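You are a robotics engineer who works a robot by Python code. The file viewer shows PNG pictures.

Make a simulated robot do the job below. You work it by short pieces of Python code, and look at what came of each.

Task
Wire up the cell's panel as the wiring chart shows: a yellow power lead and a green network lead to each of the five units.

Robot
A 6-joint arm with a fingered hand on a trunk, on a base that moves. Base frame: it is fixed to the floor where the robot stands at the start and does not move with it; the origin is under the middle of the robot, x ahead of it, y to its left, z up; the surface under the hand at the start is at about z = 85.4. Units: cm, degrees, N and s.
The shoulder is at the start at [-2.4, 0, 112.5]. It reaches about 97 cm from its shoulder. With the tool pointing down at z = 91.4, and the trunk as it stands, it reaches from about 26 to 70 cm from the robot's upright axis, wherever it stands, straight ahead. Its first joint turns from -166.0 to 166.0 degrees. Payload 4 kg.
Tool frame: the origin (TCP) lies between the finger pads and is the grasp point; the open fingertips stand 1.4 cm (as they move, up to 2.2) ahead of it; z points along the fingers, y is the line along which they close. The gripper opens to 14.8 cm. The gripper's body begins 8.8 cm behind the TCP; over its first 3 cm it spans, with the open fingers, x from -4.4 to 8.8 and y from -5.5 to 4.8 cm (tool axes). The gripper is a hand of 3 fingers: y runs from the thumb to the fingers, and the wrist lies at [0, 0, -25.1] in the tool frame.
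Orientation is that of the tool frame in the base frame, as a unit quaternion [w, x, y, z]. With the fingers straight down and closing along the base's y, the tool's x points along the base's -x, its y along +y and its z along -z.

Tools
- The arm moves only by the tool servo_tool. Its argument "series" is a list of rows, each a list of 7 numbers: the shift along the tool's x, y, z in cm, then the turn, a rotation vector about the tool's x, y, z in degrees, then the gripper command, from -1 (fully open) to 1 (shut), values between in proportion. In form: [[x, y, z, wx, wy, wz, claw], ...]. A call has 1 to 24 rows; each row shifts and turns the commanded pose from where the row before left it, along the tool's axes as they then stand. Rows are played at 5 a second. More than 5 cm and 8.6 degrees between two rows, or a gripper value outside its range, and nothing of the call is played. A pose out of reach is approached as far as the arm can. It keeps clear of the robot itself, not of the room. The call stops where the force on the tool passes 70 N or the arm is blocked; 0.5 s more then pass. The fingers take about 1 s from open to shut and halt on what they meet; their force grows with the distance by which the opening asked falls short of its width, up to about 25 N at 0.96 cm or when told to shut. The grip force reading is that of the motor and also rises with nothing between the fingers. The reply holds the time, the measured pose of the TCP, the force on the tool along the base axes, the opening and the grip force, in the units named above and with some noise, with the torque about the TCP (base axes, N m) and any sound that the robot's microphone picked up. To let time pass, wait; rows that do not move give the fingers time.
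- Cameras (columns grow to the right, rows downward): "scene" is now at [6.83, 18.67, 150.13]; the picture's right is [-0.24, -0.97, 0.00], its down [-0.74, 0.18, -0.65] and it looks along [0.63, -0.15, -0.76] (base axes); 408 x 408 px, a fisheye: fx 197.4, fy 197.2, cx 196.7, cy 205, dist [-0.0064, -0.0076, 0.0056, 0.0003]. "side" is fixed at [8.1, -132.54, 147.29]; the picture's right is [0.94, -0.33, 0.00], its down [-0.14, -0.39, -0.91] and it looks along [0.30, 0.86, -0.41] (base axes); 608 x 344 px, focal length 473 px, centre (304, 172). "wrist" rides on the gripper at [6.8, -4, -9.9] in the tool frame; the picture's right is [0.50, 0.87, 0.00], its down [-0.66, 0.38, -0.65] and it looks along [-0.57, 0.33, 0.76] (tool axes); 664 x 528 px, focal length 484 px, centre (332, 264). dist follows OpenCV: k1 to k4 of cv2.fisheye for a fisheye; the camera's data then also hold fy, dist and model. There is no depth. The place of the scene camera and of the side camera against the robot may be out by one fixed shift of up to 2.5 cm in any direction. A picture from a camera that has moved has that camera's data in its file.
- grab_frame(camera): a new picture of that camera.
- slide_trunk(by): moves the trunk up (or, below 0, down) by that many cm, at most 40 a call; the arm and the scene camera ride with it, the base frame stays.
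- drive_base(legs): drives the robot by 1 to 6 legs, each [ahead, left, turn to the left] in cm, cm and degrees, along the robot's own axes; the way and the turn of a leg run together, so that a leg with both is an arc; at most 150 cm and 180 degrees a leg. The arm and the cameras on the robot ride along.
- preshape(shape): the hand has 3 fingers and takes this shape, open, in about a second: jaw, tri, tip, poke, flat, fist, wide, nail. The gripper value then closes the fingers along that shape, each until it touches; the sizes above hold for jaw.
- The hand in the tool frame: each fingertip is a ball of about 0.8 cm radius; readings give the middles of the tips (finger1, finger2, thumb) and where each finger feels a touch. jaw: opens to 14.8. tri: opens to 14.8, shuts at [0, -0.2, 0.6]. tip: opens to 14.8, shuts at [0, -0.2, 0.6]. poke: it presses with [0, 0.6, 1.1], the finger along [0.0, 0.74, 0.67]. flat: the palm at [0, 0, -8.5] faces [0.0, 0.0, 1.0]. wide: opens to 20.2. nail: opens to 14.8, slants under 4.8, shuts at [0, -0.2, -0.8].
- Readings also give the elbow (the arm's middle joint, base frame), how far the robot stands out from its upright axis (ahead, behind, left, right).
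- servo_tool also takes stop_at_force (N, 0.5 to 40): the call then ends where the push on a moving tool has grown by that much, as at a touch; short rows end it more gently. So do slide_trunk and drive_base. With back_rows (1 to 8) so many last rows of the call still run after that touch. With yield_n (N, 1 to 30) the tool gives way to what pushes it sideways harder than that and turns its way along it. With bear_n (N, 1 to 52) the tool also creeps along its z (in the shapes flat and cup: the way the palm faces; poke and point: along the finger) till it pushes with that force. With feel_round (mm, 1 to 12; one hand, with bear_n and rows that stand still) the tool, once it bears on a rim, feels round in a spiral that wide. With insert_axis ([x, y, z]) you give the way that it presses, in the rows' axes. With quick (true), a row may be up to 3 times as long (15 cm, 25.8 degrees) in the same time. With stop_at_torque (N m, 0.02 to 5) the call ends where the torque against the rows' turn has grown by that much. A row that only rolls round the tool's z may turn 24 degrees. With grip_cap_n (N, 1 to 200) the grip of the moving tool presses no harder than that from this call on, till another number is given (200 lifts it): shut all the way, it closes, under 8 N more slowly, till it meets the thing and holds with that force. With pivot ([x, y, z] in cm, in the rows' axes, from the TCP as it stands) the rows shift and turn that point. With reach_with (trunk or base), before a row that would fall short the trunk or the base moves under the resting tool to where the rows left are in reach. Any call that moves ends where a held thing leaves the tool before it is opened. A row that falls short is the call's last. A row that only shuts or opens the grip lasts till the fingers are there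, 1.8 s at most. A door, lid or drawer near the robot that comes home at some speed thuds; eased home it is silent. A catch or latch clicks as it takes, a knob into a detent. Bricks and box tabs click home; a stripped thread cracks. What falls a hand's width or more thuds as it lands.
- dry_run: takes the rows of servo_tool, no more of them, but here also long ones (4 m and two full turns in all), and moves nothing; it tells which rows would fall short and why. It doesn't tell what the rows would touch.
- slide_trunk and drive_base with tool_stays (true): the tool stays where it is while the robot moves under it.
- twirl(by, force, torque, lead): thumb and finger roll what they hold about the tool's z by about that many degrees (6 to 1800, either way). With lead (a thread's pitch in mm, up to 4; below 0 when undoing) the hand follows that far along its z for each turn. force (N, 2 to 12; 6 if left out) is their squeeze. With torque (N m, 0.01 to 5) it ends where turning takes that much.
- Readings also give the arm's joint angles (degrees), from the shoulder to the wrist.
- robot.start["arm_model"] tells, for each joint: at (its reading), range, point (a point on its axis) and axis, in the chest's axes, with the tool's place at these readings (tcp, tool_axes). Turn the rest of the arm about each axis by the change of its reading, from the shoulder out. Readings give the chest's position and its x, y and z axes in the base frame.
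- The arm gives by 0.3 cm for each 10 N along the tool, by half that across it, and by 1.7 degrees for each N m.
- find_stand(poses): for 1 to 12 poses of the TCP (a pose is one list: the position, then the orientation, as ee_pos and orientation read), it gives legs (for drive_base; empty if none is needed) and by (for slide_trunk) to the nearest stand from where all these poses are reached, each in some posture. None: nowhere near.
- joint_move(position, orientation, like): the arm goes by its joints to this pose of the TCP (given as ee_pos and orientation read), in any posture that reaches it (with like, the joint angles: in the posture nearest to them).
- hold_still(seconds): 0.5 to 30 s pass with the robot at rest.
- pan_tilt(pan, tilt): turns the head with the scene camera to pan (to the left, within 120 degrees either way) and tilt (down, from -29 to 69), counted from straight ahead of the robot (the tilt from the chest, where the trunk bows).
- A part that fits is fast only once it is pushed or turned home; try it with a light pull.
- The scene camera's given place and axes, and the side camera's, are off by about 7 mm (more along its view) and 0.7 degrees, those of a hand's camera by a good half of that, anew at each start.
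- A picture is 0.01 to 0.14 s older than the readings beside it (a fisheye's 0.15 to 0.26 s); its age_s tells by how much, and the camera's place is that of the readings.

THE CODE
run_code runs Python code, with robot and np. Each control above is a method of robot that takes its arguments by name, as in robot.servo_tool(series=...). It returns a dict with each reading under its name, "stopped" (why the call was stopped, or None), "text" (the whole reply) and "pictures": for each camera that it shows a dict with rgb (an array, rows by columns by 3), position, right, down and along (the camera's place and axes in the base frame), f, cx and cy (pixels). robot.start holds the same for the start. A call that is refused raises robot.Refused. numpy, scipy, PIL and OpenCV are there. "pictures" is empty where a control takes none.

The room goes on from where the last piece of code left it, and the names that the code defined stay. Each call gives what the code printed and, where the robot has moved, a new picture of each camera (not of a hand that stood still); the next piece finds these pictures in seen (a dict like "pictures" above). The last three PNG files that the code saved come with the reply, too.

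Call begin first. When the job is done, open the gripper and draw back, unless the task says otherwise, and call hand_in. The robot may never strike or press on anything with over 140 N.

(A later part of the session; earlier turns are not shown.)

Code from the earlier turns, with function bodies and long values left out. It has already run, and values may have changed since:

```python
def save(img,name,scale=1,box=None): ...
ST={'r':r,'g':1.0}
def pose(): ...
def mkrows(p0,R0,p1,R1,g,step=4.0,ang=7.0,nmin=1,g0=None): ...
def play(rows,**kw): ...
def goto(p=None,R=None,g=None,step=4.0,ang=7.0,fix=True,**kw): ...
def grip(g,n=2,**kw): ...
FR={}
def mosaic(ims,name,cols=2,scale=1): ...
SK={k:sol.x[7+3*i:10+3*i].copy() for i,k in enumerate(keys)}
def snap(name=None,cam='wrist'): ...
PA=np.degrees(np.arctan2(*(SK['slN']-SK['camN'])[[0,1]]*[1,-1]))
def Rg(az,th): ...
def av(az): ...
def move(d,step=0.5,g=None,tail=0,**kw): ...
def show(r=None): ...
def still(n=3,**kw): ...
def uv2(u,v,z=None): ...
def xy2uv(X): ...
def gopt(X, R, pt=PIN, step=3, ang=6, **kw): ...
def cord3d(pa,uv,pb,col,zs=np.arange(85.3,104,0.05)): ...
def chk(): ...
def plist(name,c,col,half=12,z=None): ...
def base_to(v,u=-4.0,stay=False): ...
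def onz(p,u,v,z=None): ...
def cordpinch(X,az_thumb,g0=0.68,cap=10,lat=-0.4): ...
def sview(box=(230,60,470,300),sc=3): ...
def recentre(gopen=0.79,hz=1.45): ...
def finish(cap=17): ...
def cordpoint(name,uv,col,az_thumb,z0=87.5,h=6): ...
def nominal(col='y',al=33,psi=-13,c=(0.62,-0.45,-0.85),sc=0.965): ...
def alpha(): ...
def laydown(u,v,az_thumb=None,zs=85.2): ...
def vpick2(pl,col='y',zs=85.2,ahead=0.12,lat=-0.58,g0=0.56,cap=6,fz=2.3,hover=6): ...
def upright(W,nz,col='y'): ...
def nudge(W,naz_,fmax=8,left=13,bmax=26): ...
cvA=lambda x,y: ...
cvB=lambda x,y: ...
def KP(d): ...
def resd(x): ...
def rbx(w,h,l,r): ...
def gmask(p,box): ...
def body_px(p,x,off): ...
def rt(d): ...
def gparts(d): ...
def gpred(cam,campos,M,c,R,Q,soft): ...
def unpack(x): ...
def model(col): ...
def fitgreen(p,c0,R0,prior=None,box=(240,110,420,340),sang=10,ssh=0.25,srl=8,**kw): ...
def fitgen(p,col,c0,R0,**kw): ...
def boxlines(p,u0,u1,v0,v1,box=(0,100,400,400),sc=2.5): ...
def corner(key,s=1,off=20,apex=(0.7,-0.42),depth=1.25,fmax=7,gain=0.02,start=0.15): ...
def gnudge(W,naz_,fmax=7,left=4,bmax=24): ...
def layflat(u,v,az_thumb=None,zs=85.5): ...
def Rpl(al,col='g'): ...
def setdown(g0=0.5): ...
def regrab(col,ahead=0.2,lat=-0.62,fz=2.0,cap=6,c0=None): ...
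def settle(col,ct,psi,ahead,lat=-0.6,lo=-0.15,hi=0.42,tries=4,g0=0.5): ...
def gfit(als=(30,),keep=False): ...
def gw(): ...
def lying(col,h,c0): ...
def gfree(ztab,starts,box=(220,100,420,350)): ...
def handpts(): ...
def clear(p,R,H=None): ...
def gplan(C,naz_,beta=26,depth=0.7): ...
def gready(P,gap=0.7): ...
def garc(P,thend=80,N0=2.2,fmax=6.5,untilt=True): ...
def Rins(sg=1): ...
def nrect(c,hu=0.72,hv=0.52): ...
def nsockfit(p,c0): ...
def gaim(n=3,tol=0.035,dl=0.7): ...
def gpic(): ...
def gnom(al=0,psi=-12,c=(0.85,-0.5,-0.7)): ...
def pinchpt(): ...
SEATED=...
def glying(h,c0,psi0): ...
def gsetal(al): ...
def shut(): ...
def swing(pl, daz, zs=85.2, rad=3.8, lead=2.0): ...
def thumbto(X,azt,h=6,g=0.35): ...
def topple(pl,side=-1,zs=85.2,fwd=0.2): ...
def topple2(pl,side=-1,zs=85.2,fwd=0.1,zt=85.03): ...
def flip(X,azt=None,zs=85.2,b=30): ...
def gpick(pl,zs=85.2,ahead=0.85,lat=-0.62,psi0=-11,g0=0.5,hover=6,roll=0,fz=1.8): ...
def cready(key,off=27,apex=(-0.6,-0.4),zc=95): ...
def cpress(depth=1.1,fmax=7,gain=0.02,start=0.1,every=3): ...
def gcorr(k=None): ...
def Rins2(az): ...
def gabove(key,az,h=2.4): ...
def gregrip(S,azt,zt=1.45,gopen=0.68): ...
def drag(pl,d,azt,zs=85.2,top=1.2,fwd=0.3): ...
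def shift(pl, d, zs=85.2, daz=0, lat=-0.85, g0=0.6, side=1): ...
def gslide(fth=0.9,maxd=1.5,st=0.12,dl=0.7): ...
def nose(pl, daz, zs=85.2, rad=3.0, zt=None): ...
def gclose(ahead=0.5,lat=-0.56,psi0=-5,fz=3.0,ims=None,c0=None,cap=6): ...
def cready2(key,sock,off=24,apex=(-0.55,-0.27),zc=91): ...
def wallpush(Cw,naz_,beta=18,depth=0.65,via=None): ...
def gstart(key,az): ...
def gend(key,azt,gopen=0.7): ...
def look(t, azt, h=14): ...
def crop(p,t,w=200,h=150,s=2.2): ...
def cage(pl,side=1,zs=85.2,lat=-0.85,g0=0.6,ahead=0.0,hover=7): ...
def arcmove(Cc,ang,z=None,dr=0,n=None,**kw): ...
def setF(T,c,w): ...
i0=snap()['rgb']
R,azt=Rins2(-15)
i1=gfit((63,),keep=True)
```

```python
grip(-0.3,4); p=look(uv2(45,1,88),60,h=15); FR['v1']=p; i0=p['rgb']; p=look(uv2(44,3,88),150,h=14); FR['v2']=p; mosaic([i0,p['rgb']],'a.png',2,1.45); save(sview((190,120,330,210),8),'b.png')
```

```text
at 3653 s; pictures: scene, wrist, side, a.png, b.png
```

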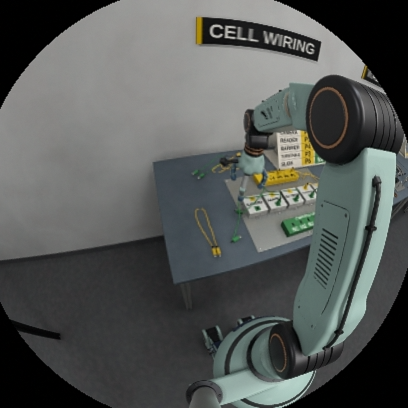

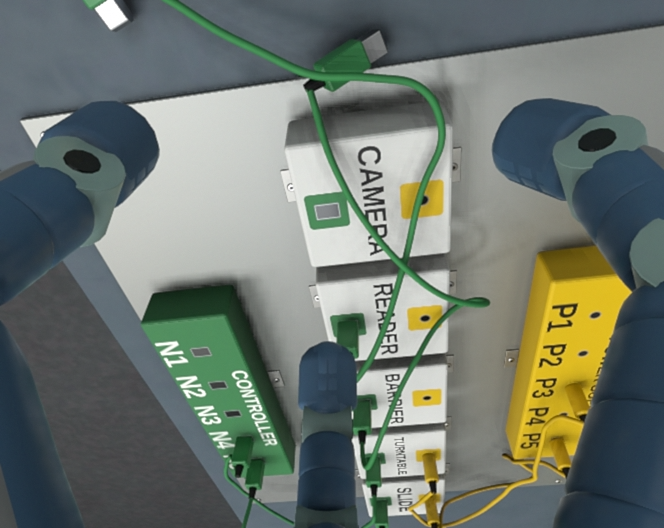

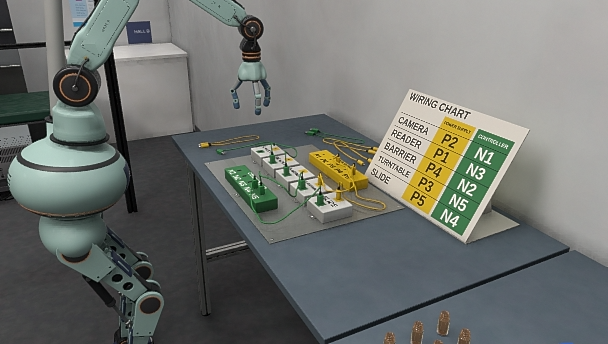

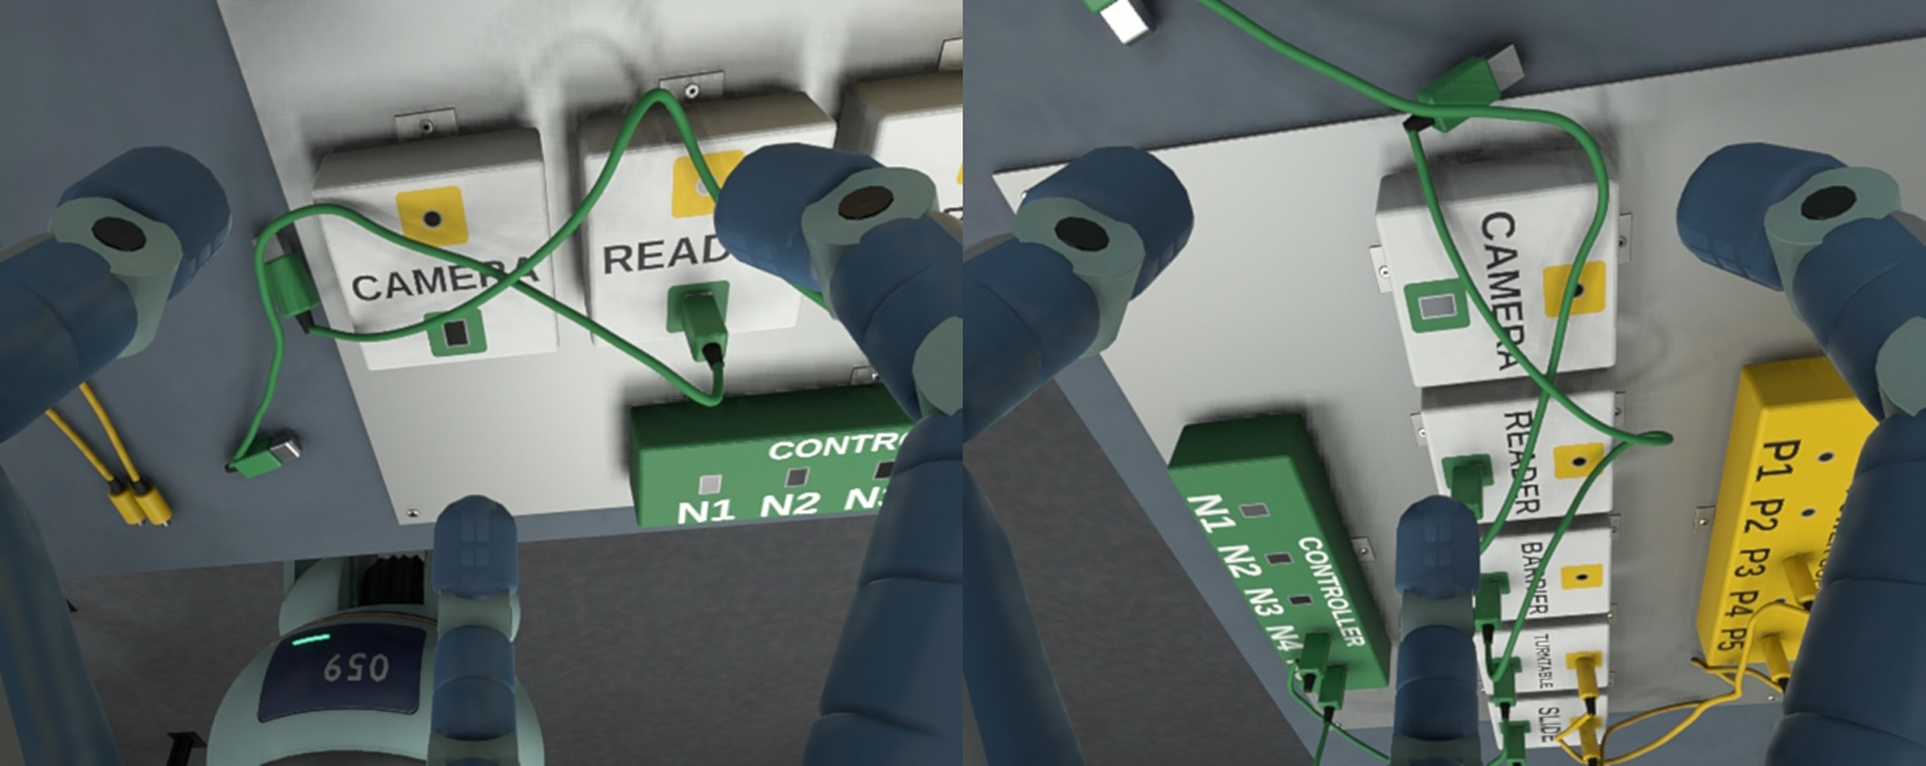

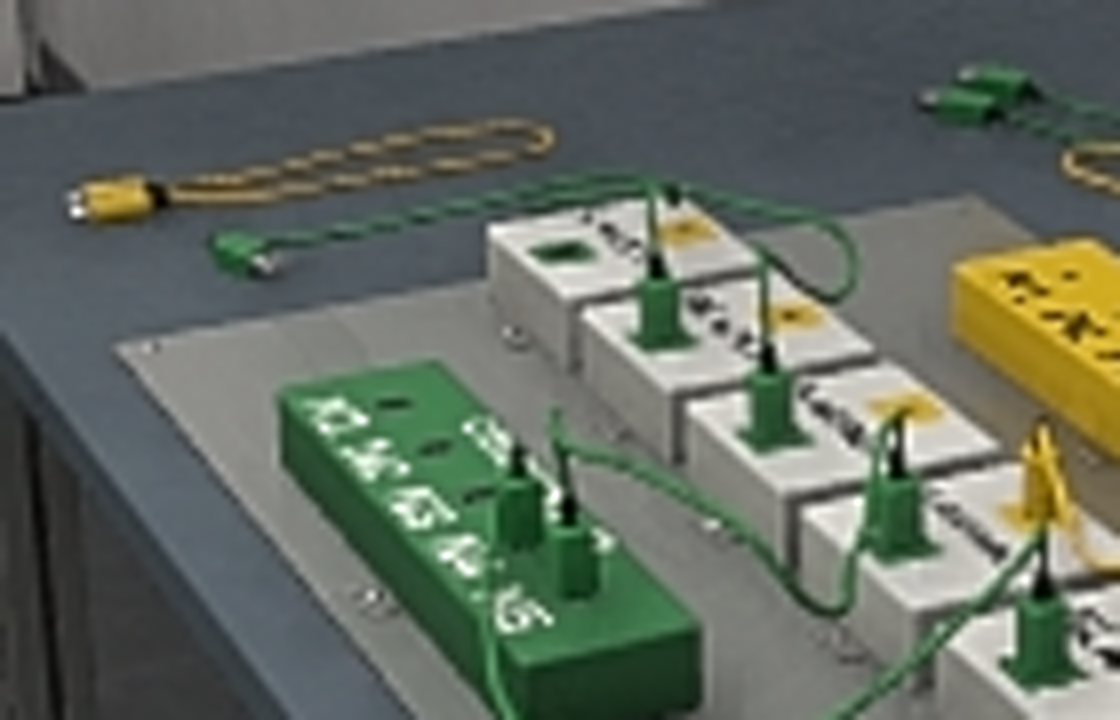

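```python
pa,pb=FR['v2'],FR['v1']
for uv in [(310,86),(314,108),(321,135),(333,165),(348,195),(368,228),(390,256),(430,288),(486,301)]:
    print(uv,[(np.round(xy2uv(np.array(X)),1).tolist(),X[2],l) for X,l in cord3d(pa,uv,pb,'g')])
print('G3')
for uv in [(250,49),(290,68),(320,76),(380,78),(420,89),(440,120),(436,160),(420,200),(408,245)]:
    print(uv,[(np.round(xy2uv(np.array(X)),1).tolist(),X[2],l) for X,l in cord3d(pa,uv,pb,'g')])
```

```text
(310, 86) [([43.7, 9.3], 87.15, np.float64(0.0)), ([43.9, 10.2], 89.37, np.float64(0.75))]
(314, 108) [([43.8, 8.4], 87.8, np.float64(0.5)), ([44.1, 9.9], 91.32, np.float64(0.65))]
(321, 135) [([44.0, 7.2], 88.6, np.float64(0.4)), ([44.5, 9.7], 93.67, np.float64(0.95))]
(333, 165) [([44.4, 5.9], 89.47, np.float64(0.45)), ([44.9, 9.6], 95.97, np.float64(0.95))]
(348, 195) [([44.7, 1.3], 85.47, np.float64(0.35)), ([45.0, 4.3], 90.15, np.float64(0.5)), ([45.4, 8.8], 96.9, np.float64(1.0))]
(368, 228) [([45.8, 0.3], 87.95, np.float64(0.3)), ([45.9, 2.4], 90.75, np.float64(1.5)), ([46.0, 7.9], 97.9, np.float64(0.7))]
(390, 256) [([47.0, -1.2], 89.15, np.float64(4.5)), ([46.9, 0.9], 91.55, np.float64(0.0)), ([46.9, 1.3], 91.97, np.float64(0.45)), ([46.9, 2.5], 93.32, np.float64(0.35))]
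(430, 288) [([49.9, -7.6], 85.97, np.float64(0.45)), ([48.9, -0.9], 92.62, np.float64(4.15)), ([48.5, 2.1], 95.5, np.float64(0.3)), ([47.9, 6.4], 99.77, np.float64(0.15))]
(486, 301) [([52.9, -5.2], 90.05, np.float64(1.0)), ([51.2, 0.8], 95.57, np.float64(0.15)), ([50.5, 3.3], 97.82, np.float64(0.15)), ([49.7, 6.5], 100.77, np.float64(0.45))]
G3
(250, 49) [([41.2, 11.7], 87.8, np.float64(0.9))]
(290, 68) [([42.7, 9.9], 85.72, np.float64(0.05)), ([43.0, 10.8], 88.31, np.float64(0.95))]
(320, 76) [([44.2, 9.4], 86.3, np.float64(1.5)), ([44.4, 10.2], 88.45, np.float64(0.6))]
(380, 78) [([47.3, 9.5], 88.0, np.float64(2.15))]
(420, 89) [([49.2, 8.8], 88.37, np.float64(2.35))]
(440, 120) [([50.1, 7.4], 89.07, np.float64(0.85)), ([50.0, 7.7], 89.7, np.float64(0.0)), ([49.7, 8.5], 91.22, np.float64(0.55))]
(436, 160) [([49.8, 5.2], 89.22, np.float64(0.25)), ([49.3, 7.3], 92.75, np.float64(1.8))]
(420, 200) [([48.8, 3.3], 90.0, np.float64(0.2)), ([48.4, 6.2], 94.07, np.float64(0.25)), ([48.2, 7.3], 95.7, np.float64(0.4))]
(408, 245) [([48.0, 0.9], 90.72, np.float64(0.25)), ([47.7, 3.5], 93.9, np.float64(0.4)), ([47.3, 7.6], 98.77, np.float64(0.85))]
at 3653 s; pictures: none, as the robot has not moved
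```

```python
X=uv2(44.85,4.7,90.0); grip(0.55,4); ims=cordpinch(X,211); ims.append(sview((220,110,320,190),6)); mosaic(ims,'a.png',3)
```

```text
3666.3 ee [44.24, 10.78, 90.45] F [-0.04, 0.08, 0.12] w 2.37 gf 0.1 tips [[1.67, 1.02, 0.59], [-1.7, 1.01, 0.61], [-0.04, -2.04, 0.65]] touch None
at 3666 s; pictures: scene, wrist, side, a.png
```

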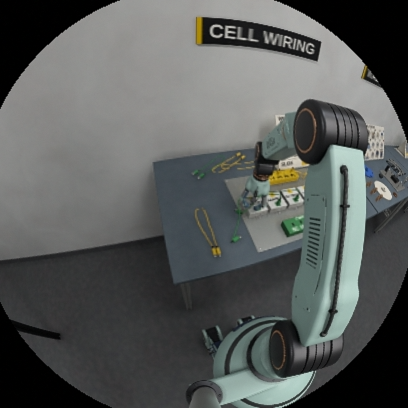

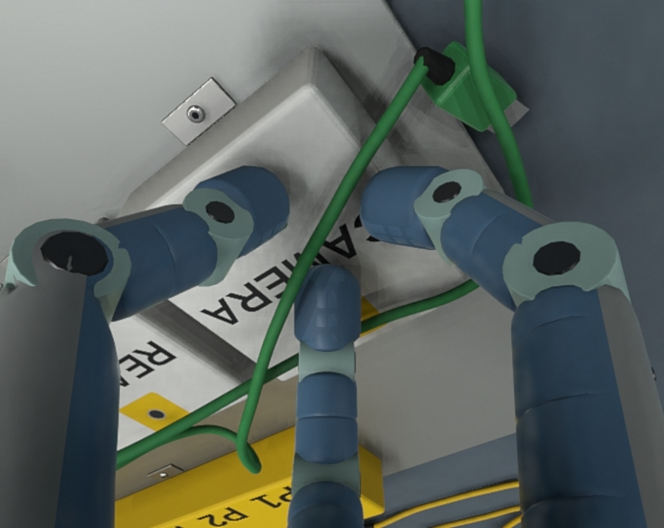

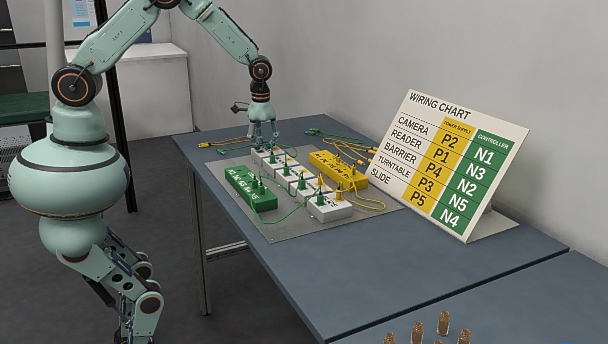

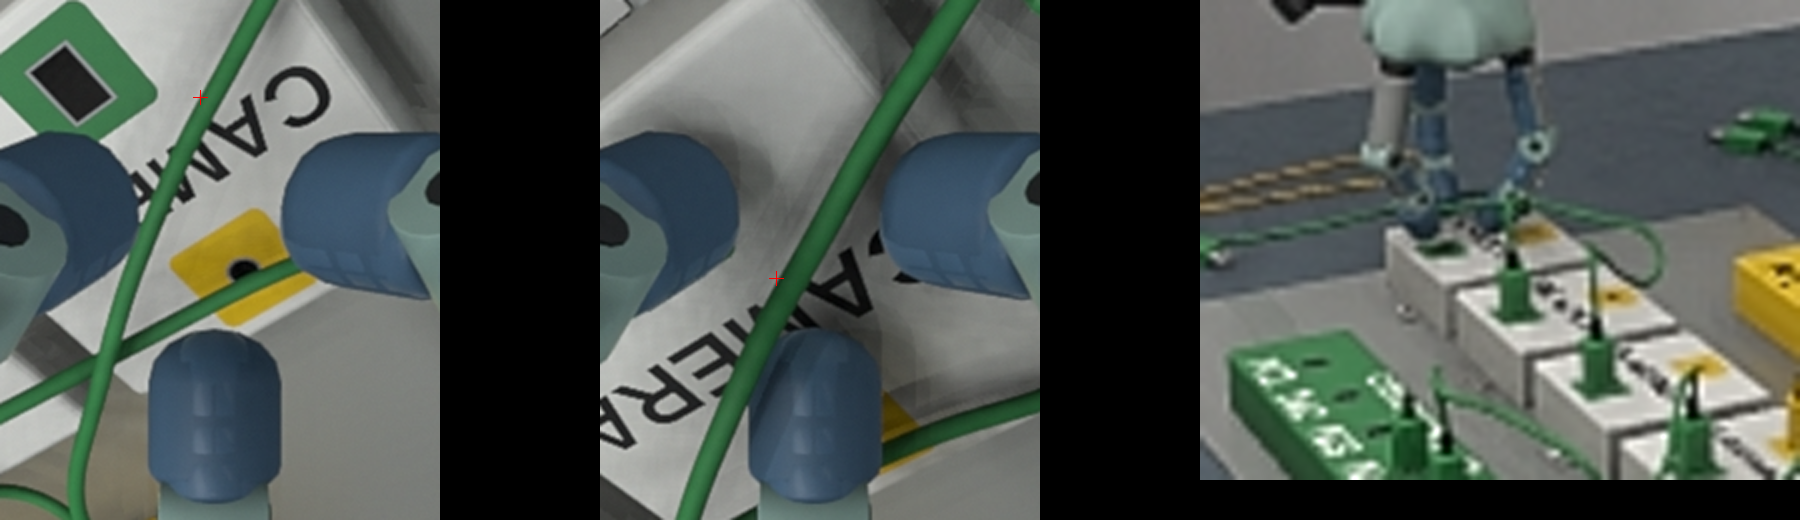

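```python
grip(1.0,5,grip_cap_n=8); show(); i0=snap()['rgb']; du=av(PA); dv=av(PA+90)
move(-du*1.0+[0,0,2.0],0.5,tail=2,stop_at_force=3); show(); i1=snap()['rgb']; move(-du*0.8+[0,0,3.0],0.6,tail=3,stop_at_force=3); show(); i2=snap()['rgb']; mosaic([i0,i1,i2],'a.png',3); save(sview((220,100,320,190),7),'b.png')
```

```text
3668.1 ee [44.23, 10.79, 90.45] F [0.18, 0.11, 0.45] w 0.02 gf 7.9 tips [[0.84, 0.5, 0.69], [-0.55, 0.4, 0.66], [0.02, -0.65, 0.69]] touch None
3669.8 ee [43.19, 10.56, 92.54] F [-0.28, -0.03, 0.19] w 0.02 gf 8.0 tips [[0.84, 0.5, 0.69], [-0.55, 0.4, 0.66], [0.02, -0.65, 0.69]] touch None
3671.8 ee [42.41, 10.62, 95.63] F [-0.11, -0.04, -0.03] w 0.02 gf 8.0 tips [[0.84, 0.5, 0.69], [-0.55, 0.4, 0.66], [0.02, -0.65, 0.69]] touch None
at 3673 s; pictures: scene, wrist, side, a.png, b.png
```

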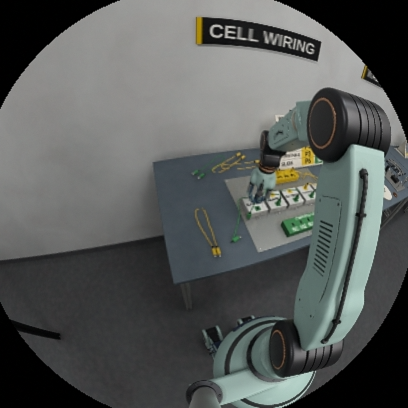

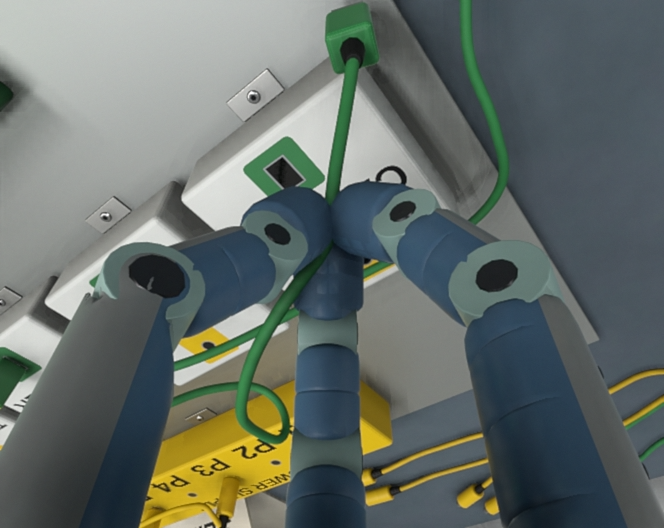

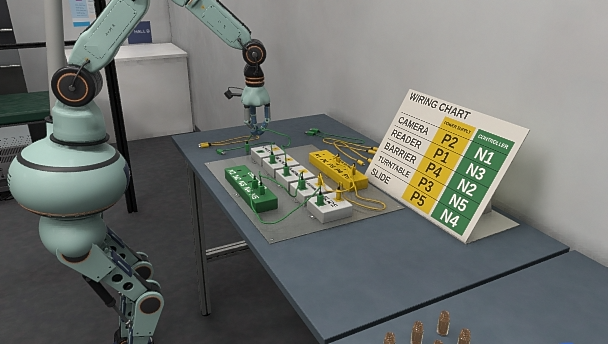

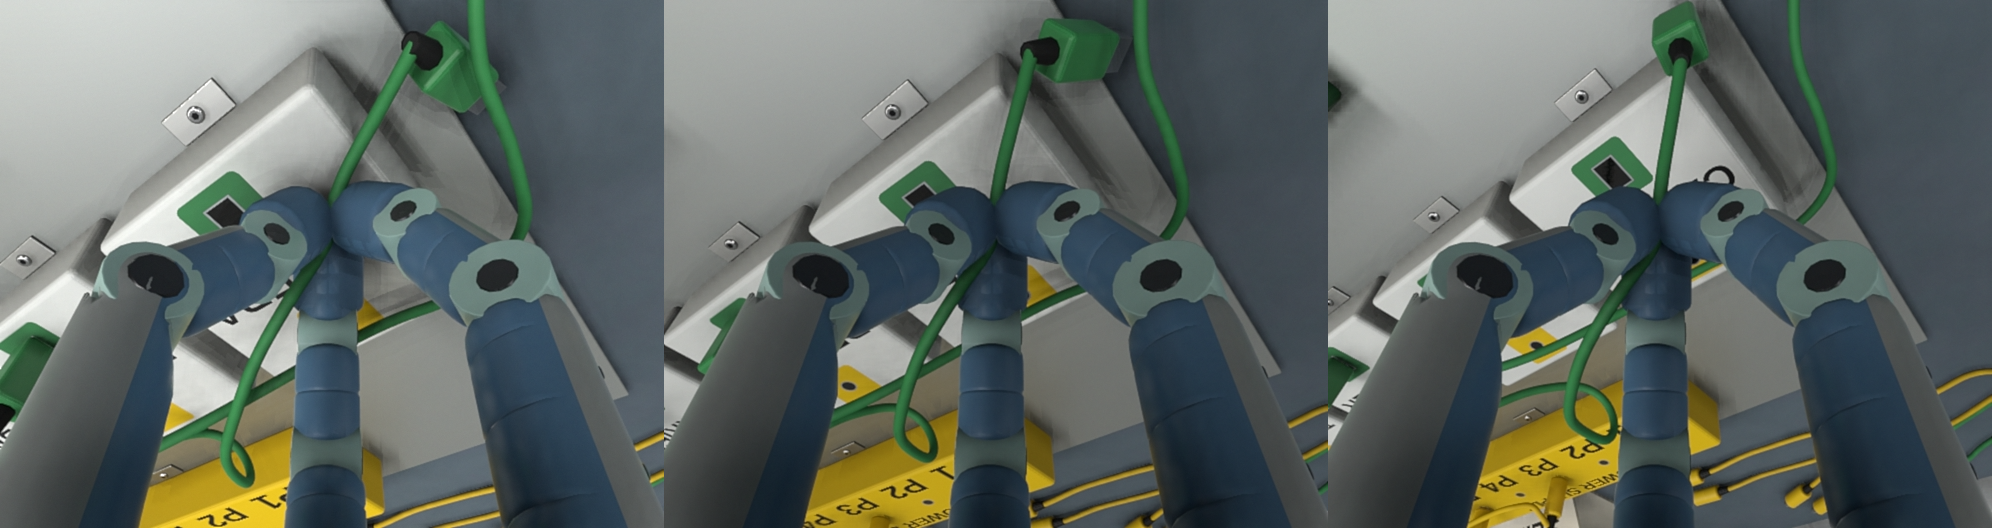

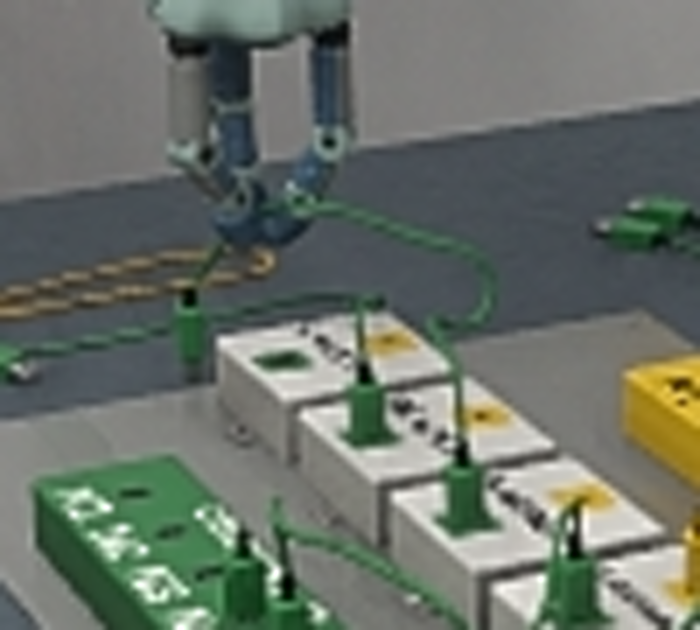

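```python
move([0,0,5],0.8); goto(uv2(56.9,1.9,100.6),Rg(211-53,0),step=0.8,ang=3); still(5); goto(uv2(56.9,1.9,96.0),step=0.6); still(5); show(); p=snap('d1'); save(p['rgb'],'a.png',1.5); save(sview((250,90,350,180),7),'b.png')
```

```text
3682.6 ee [56.2, 9.54, 96.01] F [0.18, 0.19, -0.13] w 0.02 gf 7.9 tips [[0.84, 0.5, 0.69], [-0.55, 0.4, 0.66], [0.02, -0.65, 0.69]] touch None
at 3683 s; pictures: scene, wrist, side, a.png, b.png
```

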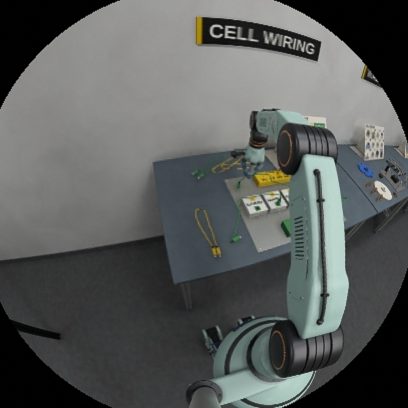

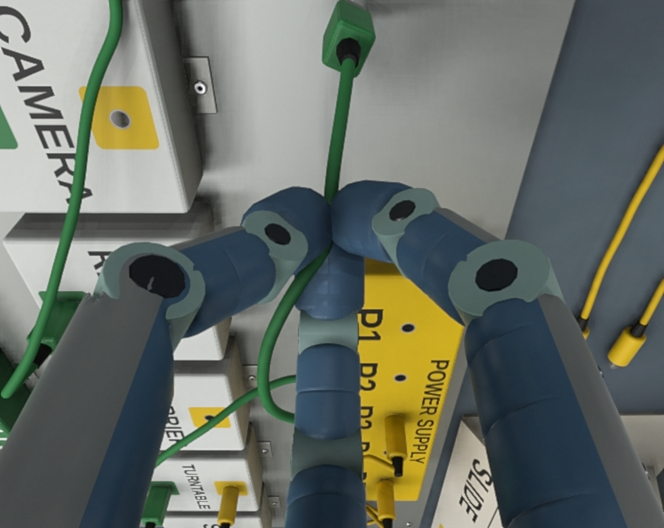

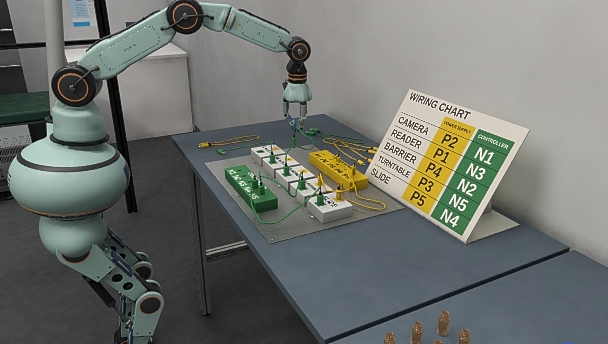

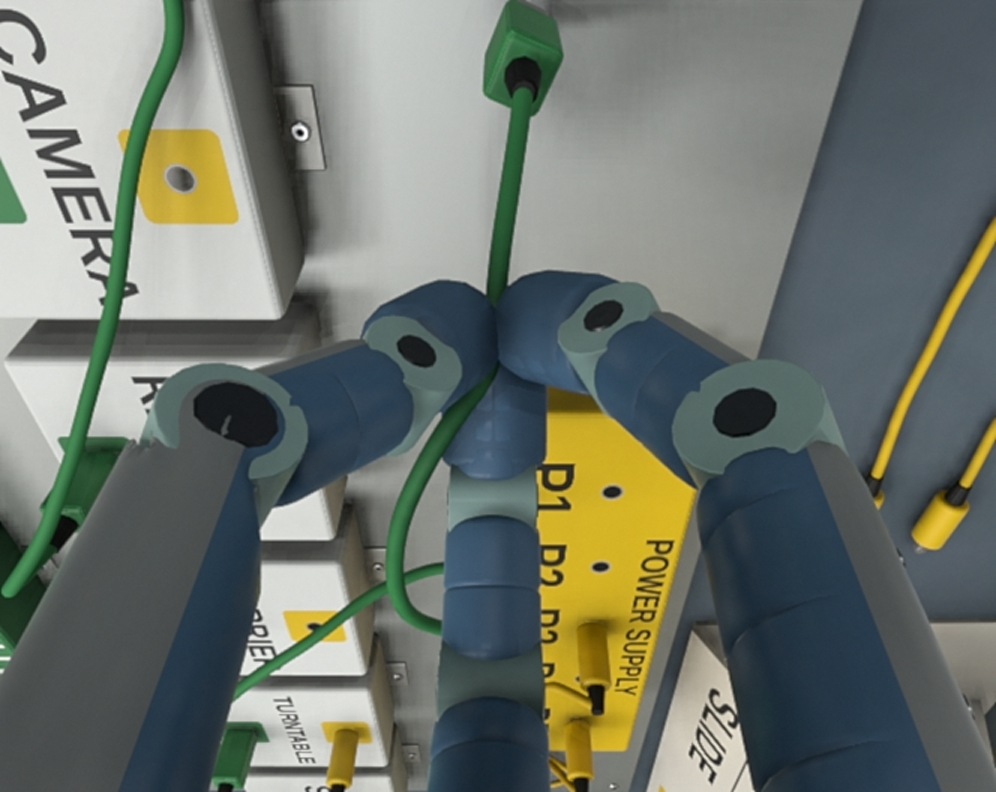

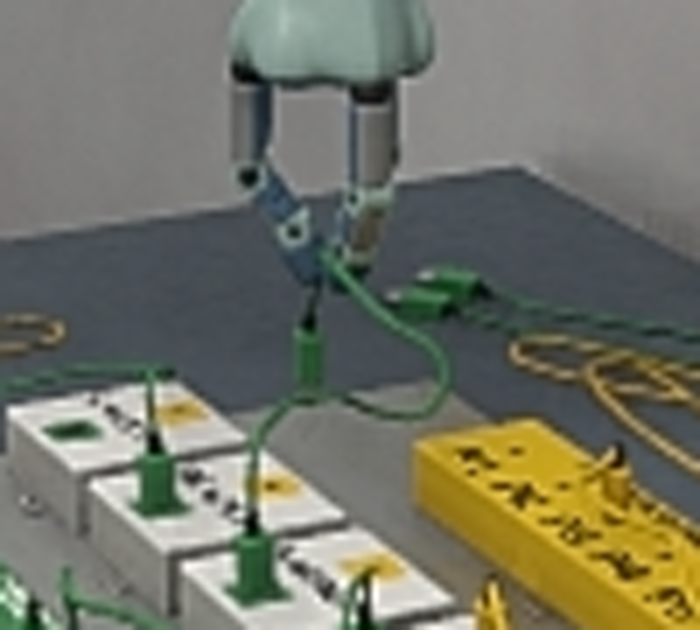

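```python
ims=[]; goto(uv2(57.6,1.6,94.6),step=0.4); still(2); ims.append(snap()['rgb']); p0,R0=pose(); d=av(PA-110); rows=[]; pp=p0
for a in np.linspace(0,90,13)[1:]:
    p=p0+d*4.3*np.sin(np.radians(a))-[0,0,4.3*(1-np.cos(np.radians(a)))+0.5*a/90]; rows+=mkrows(pp,R0,p,R0,1.0,step=1); pp=p
play(rows+[[0,0,0,0,0,0,1.0]]*2,stop_at_force=3); show(); ims.append(snap()['rgb']); ims.append(sview((250,110,330,176),8)); mosaic(ims,'a.png',3)
```

```text
3687.6 ee [55.96, 4.91, 89.85] F [0.12, -0.04, -0.16] w 0.02 gf 8.1 tips [[0.84, 0.5, 0.69], [-0.55, 0.4, 0.66], [0.02, -0.65, 0.69]] touch None
at 3688 s; pictures: scene, wrist, side, a.png
```

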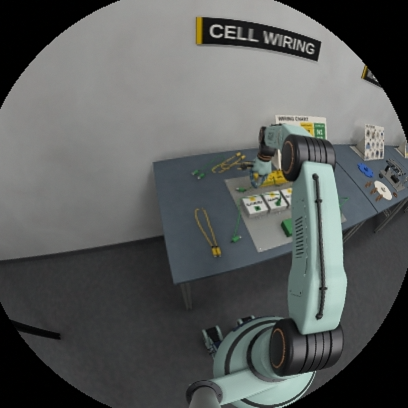

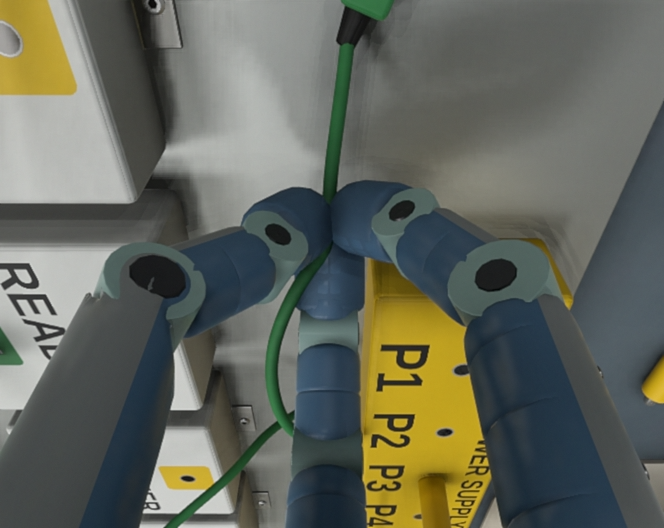

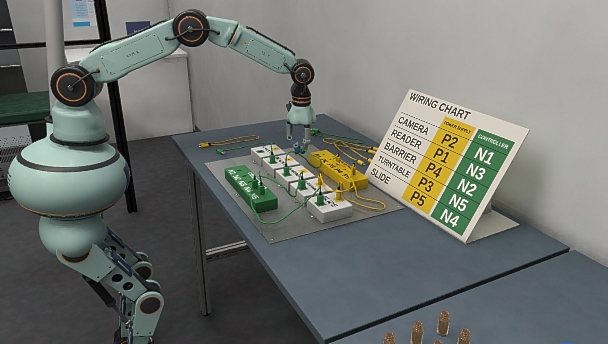

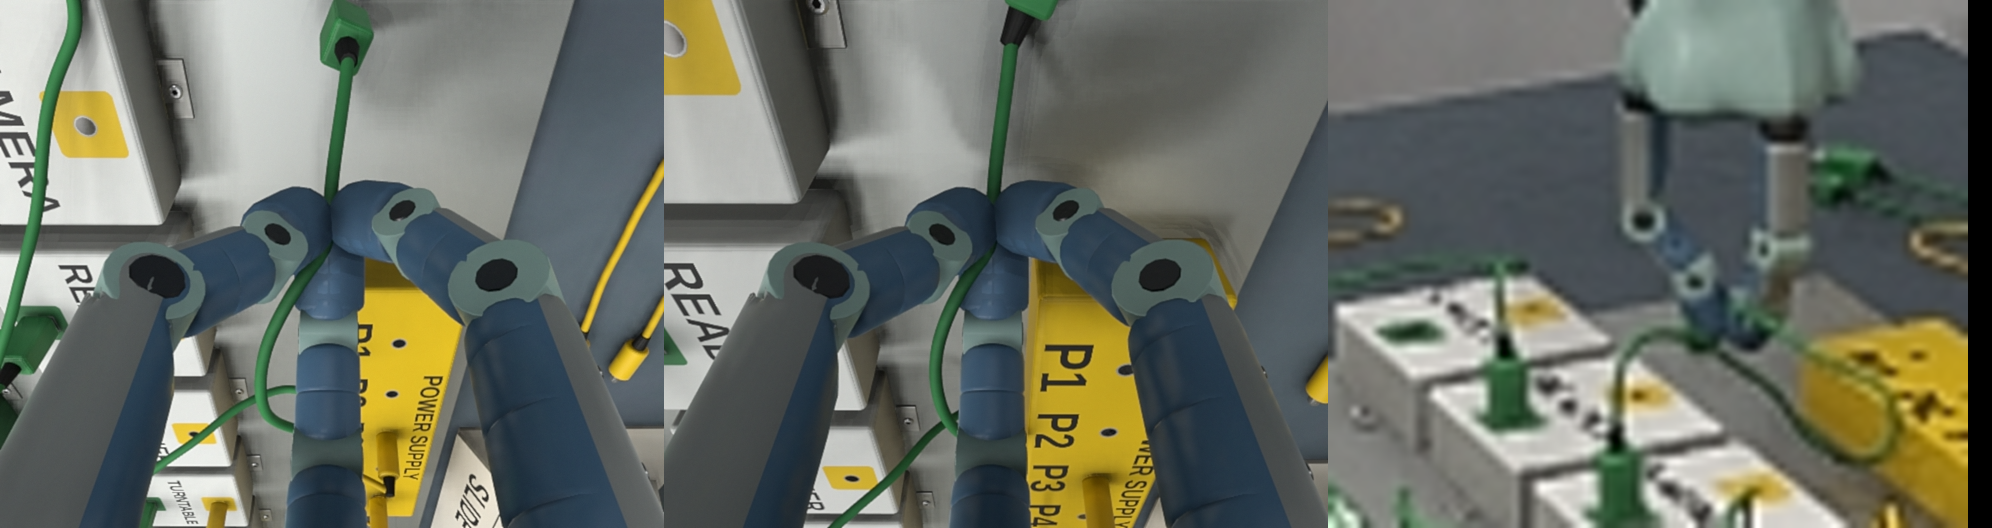

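```python
move([0,0,-0.7],0.35,stop_at_force=2); grip(0.8,2); grip(0.6,3); move([0,0,8],0.8,tail=2,stop_at_force=3); grip(-0.2,4); p=look(uv2(56,0,86),150,h=14); i0=p['rgb']; G4=plist('x',uv2(57,4),'g',half=7,z=86.1)
base_to(29); p=look(uv2(35,15,86),60,h=12); G3=plist('x',uv2(34,16),'g',half=7); mosaic([i0,p['rgb']],'a.png',2,1.4)
```

```text
plug [56.85  3.43] az 64.8 2.68 1.48
base None [-4.08 28.86] 7.4 [53.53, 23.73, 100.07]
  plug [33.72 15.54] az -72.8 2.76 2.07
at 3704 s; pictures: scene, wrist, side, a.png
```

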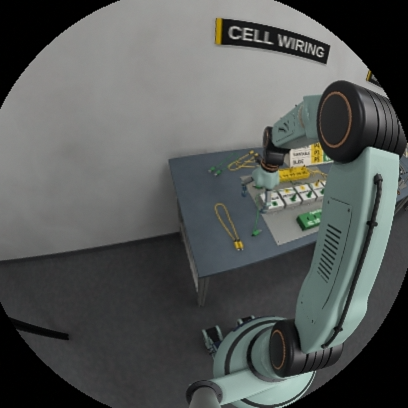

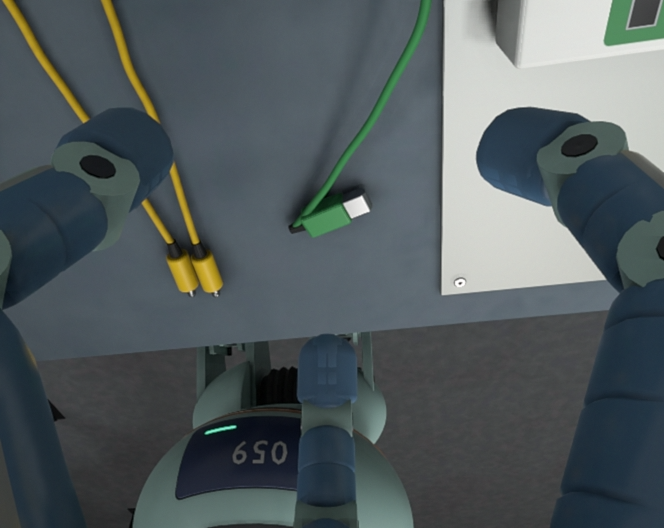

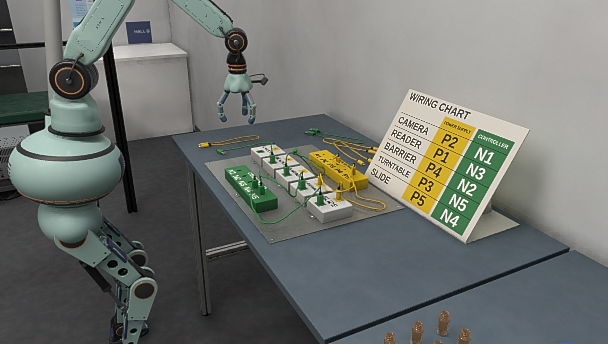

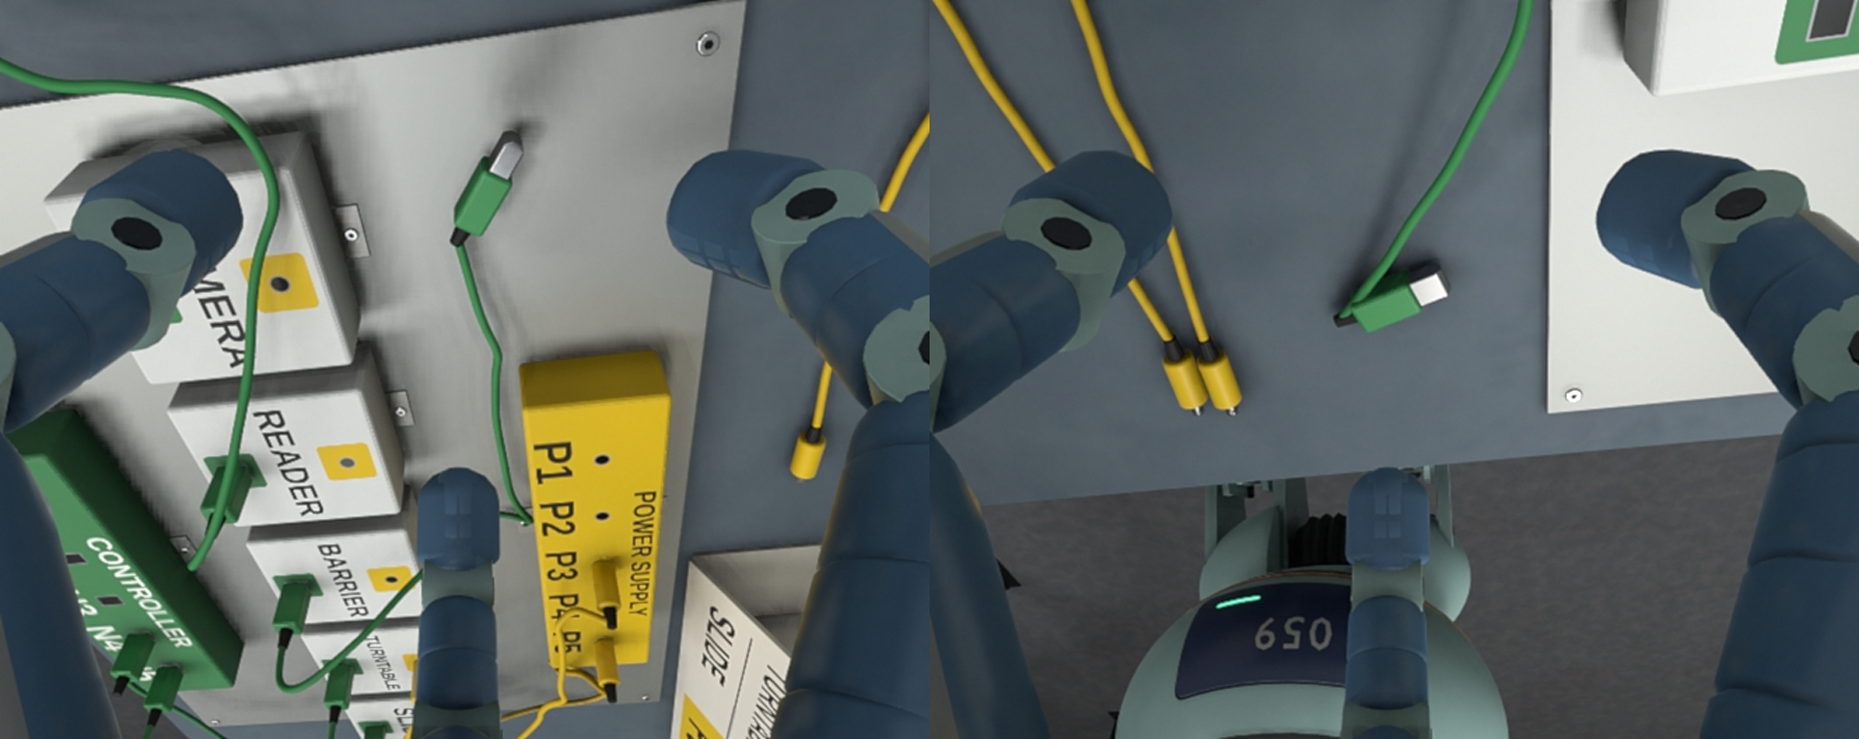

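```python
pa=FR['x']; FR['v1']=pa; pb=look(uv2(37,14,86.5),150,h=12); FR['v2']=pb; save(pb['rgb'],'a.png')
for uv in [(303,217),(322,194),(340,167),(358,143),(375,113),(392,82),(410,50),(422,20)]:
    print(uv,[(np.round(xy2uv(np.array(X)),1).tolist(),X[2],l) for X,l in cord3d(pa,uv,pb,'g')])
```

```text
(303, 217) [([34.4, 16.5], 86.45, np.float64(2.3)), ([42.1, 14.6], 97.5, np.float64(0.0)), ([43.6, 14.2], 99.62, np.float64(0.15))]
(322, 194) [([35.4, 15.3], 85.9, np.float64(1.25)), ([43.8, 13.8], 99.2, np.float64(0.1))]
(340, 167) [([36.9, 14.2], 85.9, np.float64(1.25)), ([44.2, 13.3], 98.72, np.float64(0.15))]
(358, 143) [([38.2, 13.1], 86.07, np.float64(1.55)), ([44.4, 12.9], 98.2, np.float64(0.2))]
(375, 113) [([40.0, 12.2], 86.8, np.float64(1.7)), ([44.8, 12.5], 97.57, np.float64(0.15))]
(392, 82) [([41.4, 11.3], 87.25, np.float64(1.65)), ([45.1, 12.0], 96.9, np.float64(0.2))]
(410, 50) [([42.7, 10.5], 87.37, np.float64(1.5)), ([45.6, 11.5], 96.22, np.float64(0.15))]
(422, 20) [([43.9, 10.1], 88.07, np.float64(1.15)), ([46.0, 11.1], 95.47, np.float64(0.25))]
at 3708 s; pictures: scene, wrist, side, a.png
```

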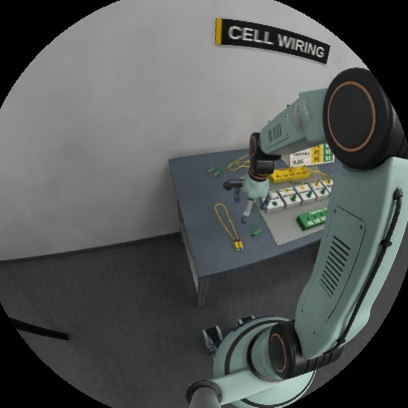

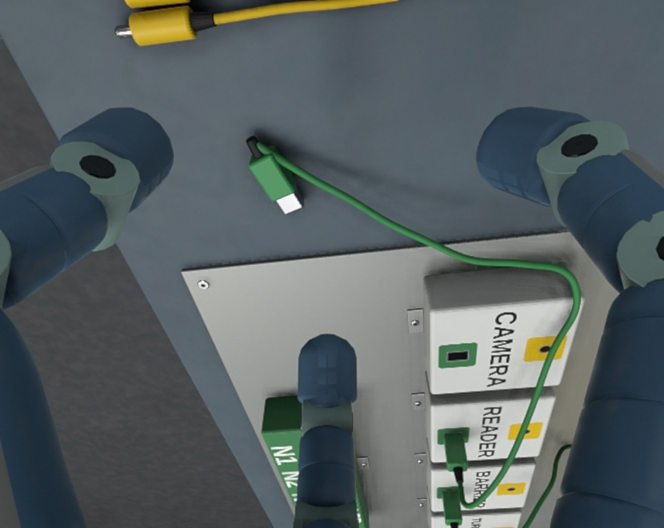

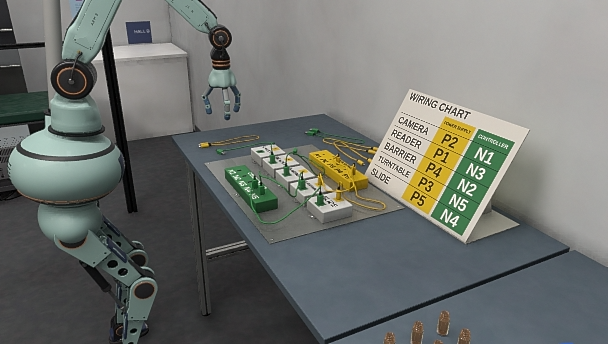

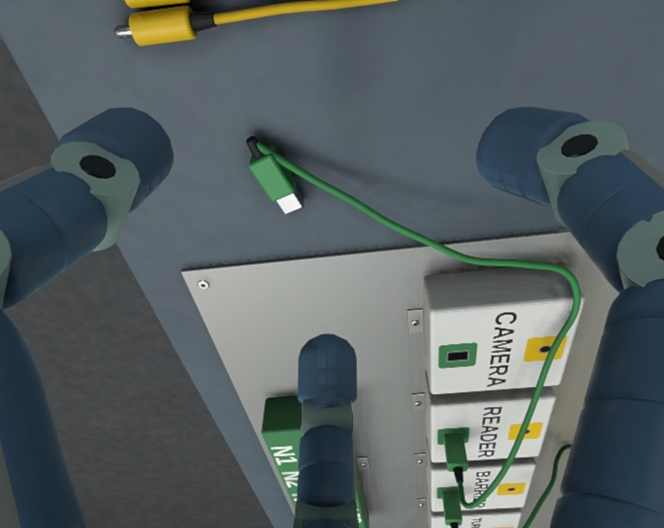

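```python
X=np.ravel(onz(pa,355,148,86.6)); print(xy2uv(X)); grip(0.55,4); ims=cordpinch(X,PA-35+270); ims.append(sview((200,110,300,190),6)); mosaic(ims,'a.png',3)
```

```text
[38.23 13.27]
3719.1 ee [36.29, 18.51, 87.16] F [0.12, -0.09, 0.07] w 2.31 gf 0.2 tips [[1.71, 1.01, 0.56], [-1.71, 1.07, 0.62], [0.01, -2.04, 0.63]] touch None
at 3719 s; pictures: scene, wrist, side, a.png
```

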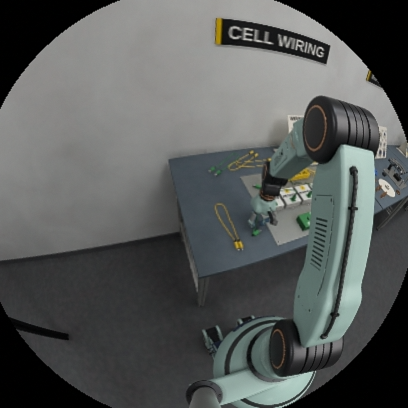

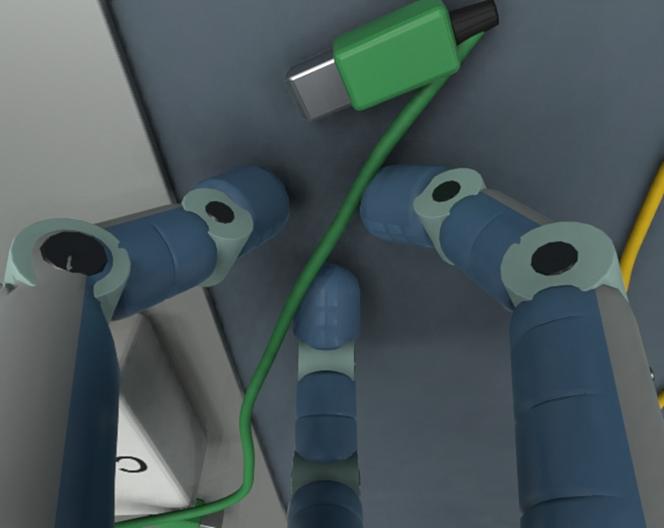

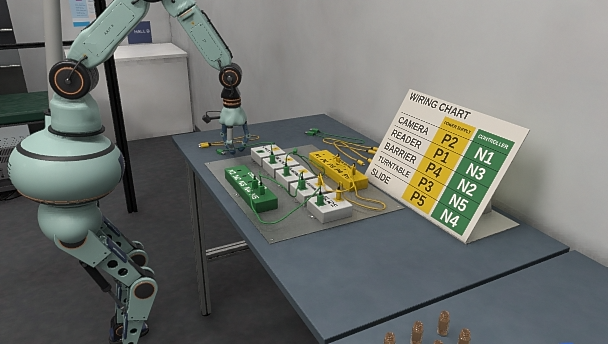

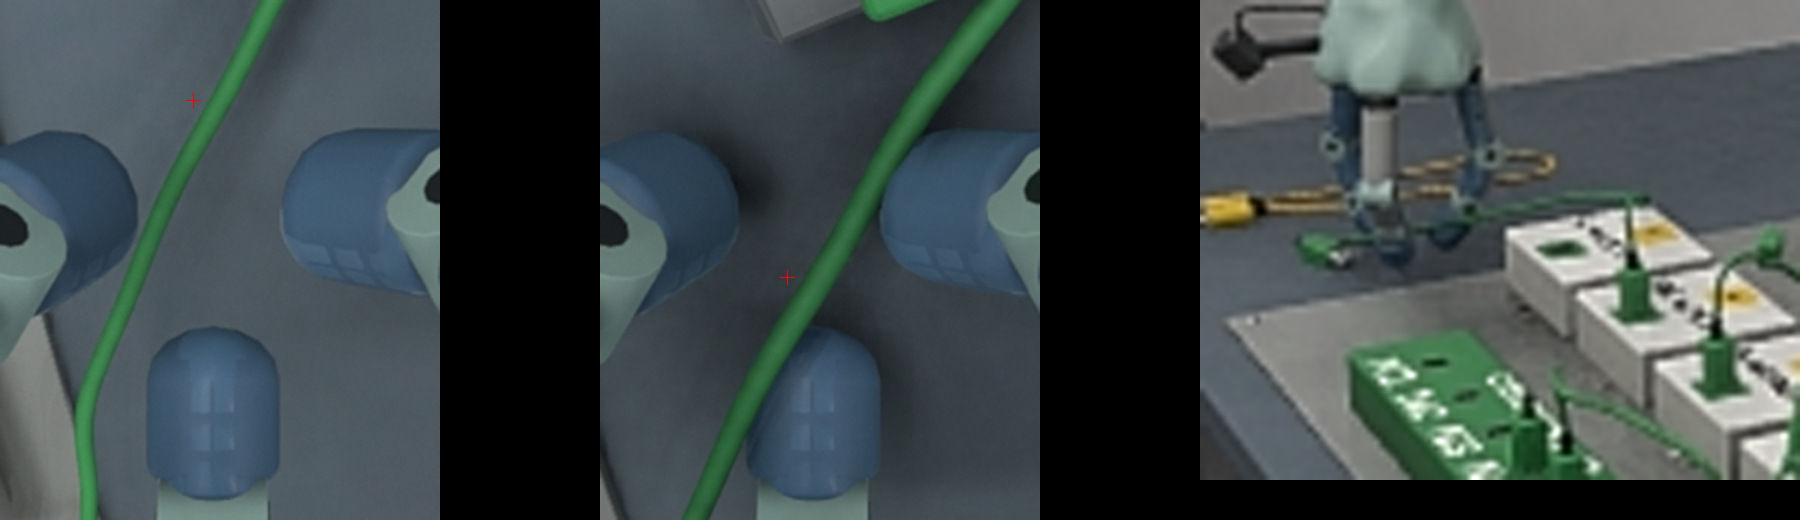

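```python
pc=snap()
for uv in [(340,167),(348,157),(355,148),(365,131),(375,113)]:
    print(uv,[(np.round(xy2uv(np.array(X)),1).tolist(),X[2],l,np.round(pose()[1].T@(np.array(X)-pose()[0]),2)) for X,l in cord3d(pa,uv,pc,'g') if X[2]<90])
```

```text
(340, 167) [([37.4, 14.1], 86.85, np.float64(0.7), array([ 1.15, -0.08,  0.32]))]
(348, 157) [([38.1, 13.6], 87.12, np.float64(0.65), array([ 0.35, -0.1 ,  0.04]))]
(355, 148) [([38.6, 13.2], 87.3, np.float64(0.6), array([-0.29, -0.13, -0.14]))]
(365, 131) [([39.5, 12.7], 87.47, np.float64(0.75), array([-1.31, -0.08, -0.32]))]
(375, 113) [([40.4, 12.2], 87.72, np.float64(0.85), array([-2.34,  0.01, -0.57]))]
at 3719 s; pictures: none, as the robot has not moved
```

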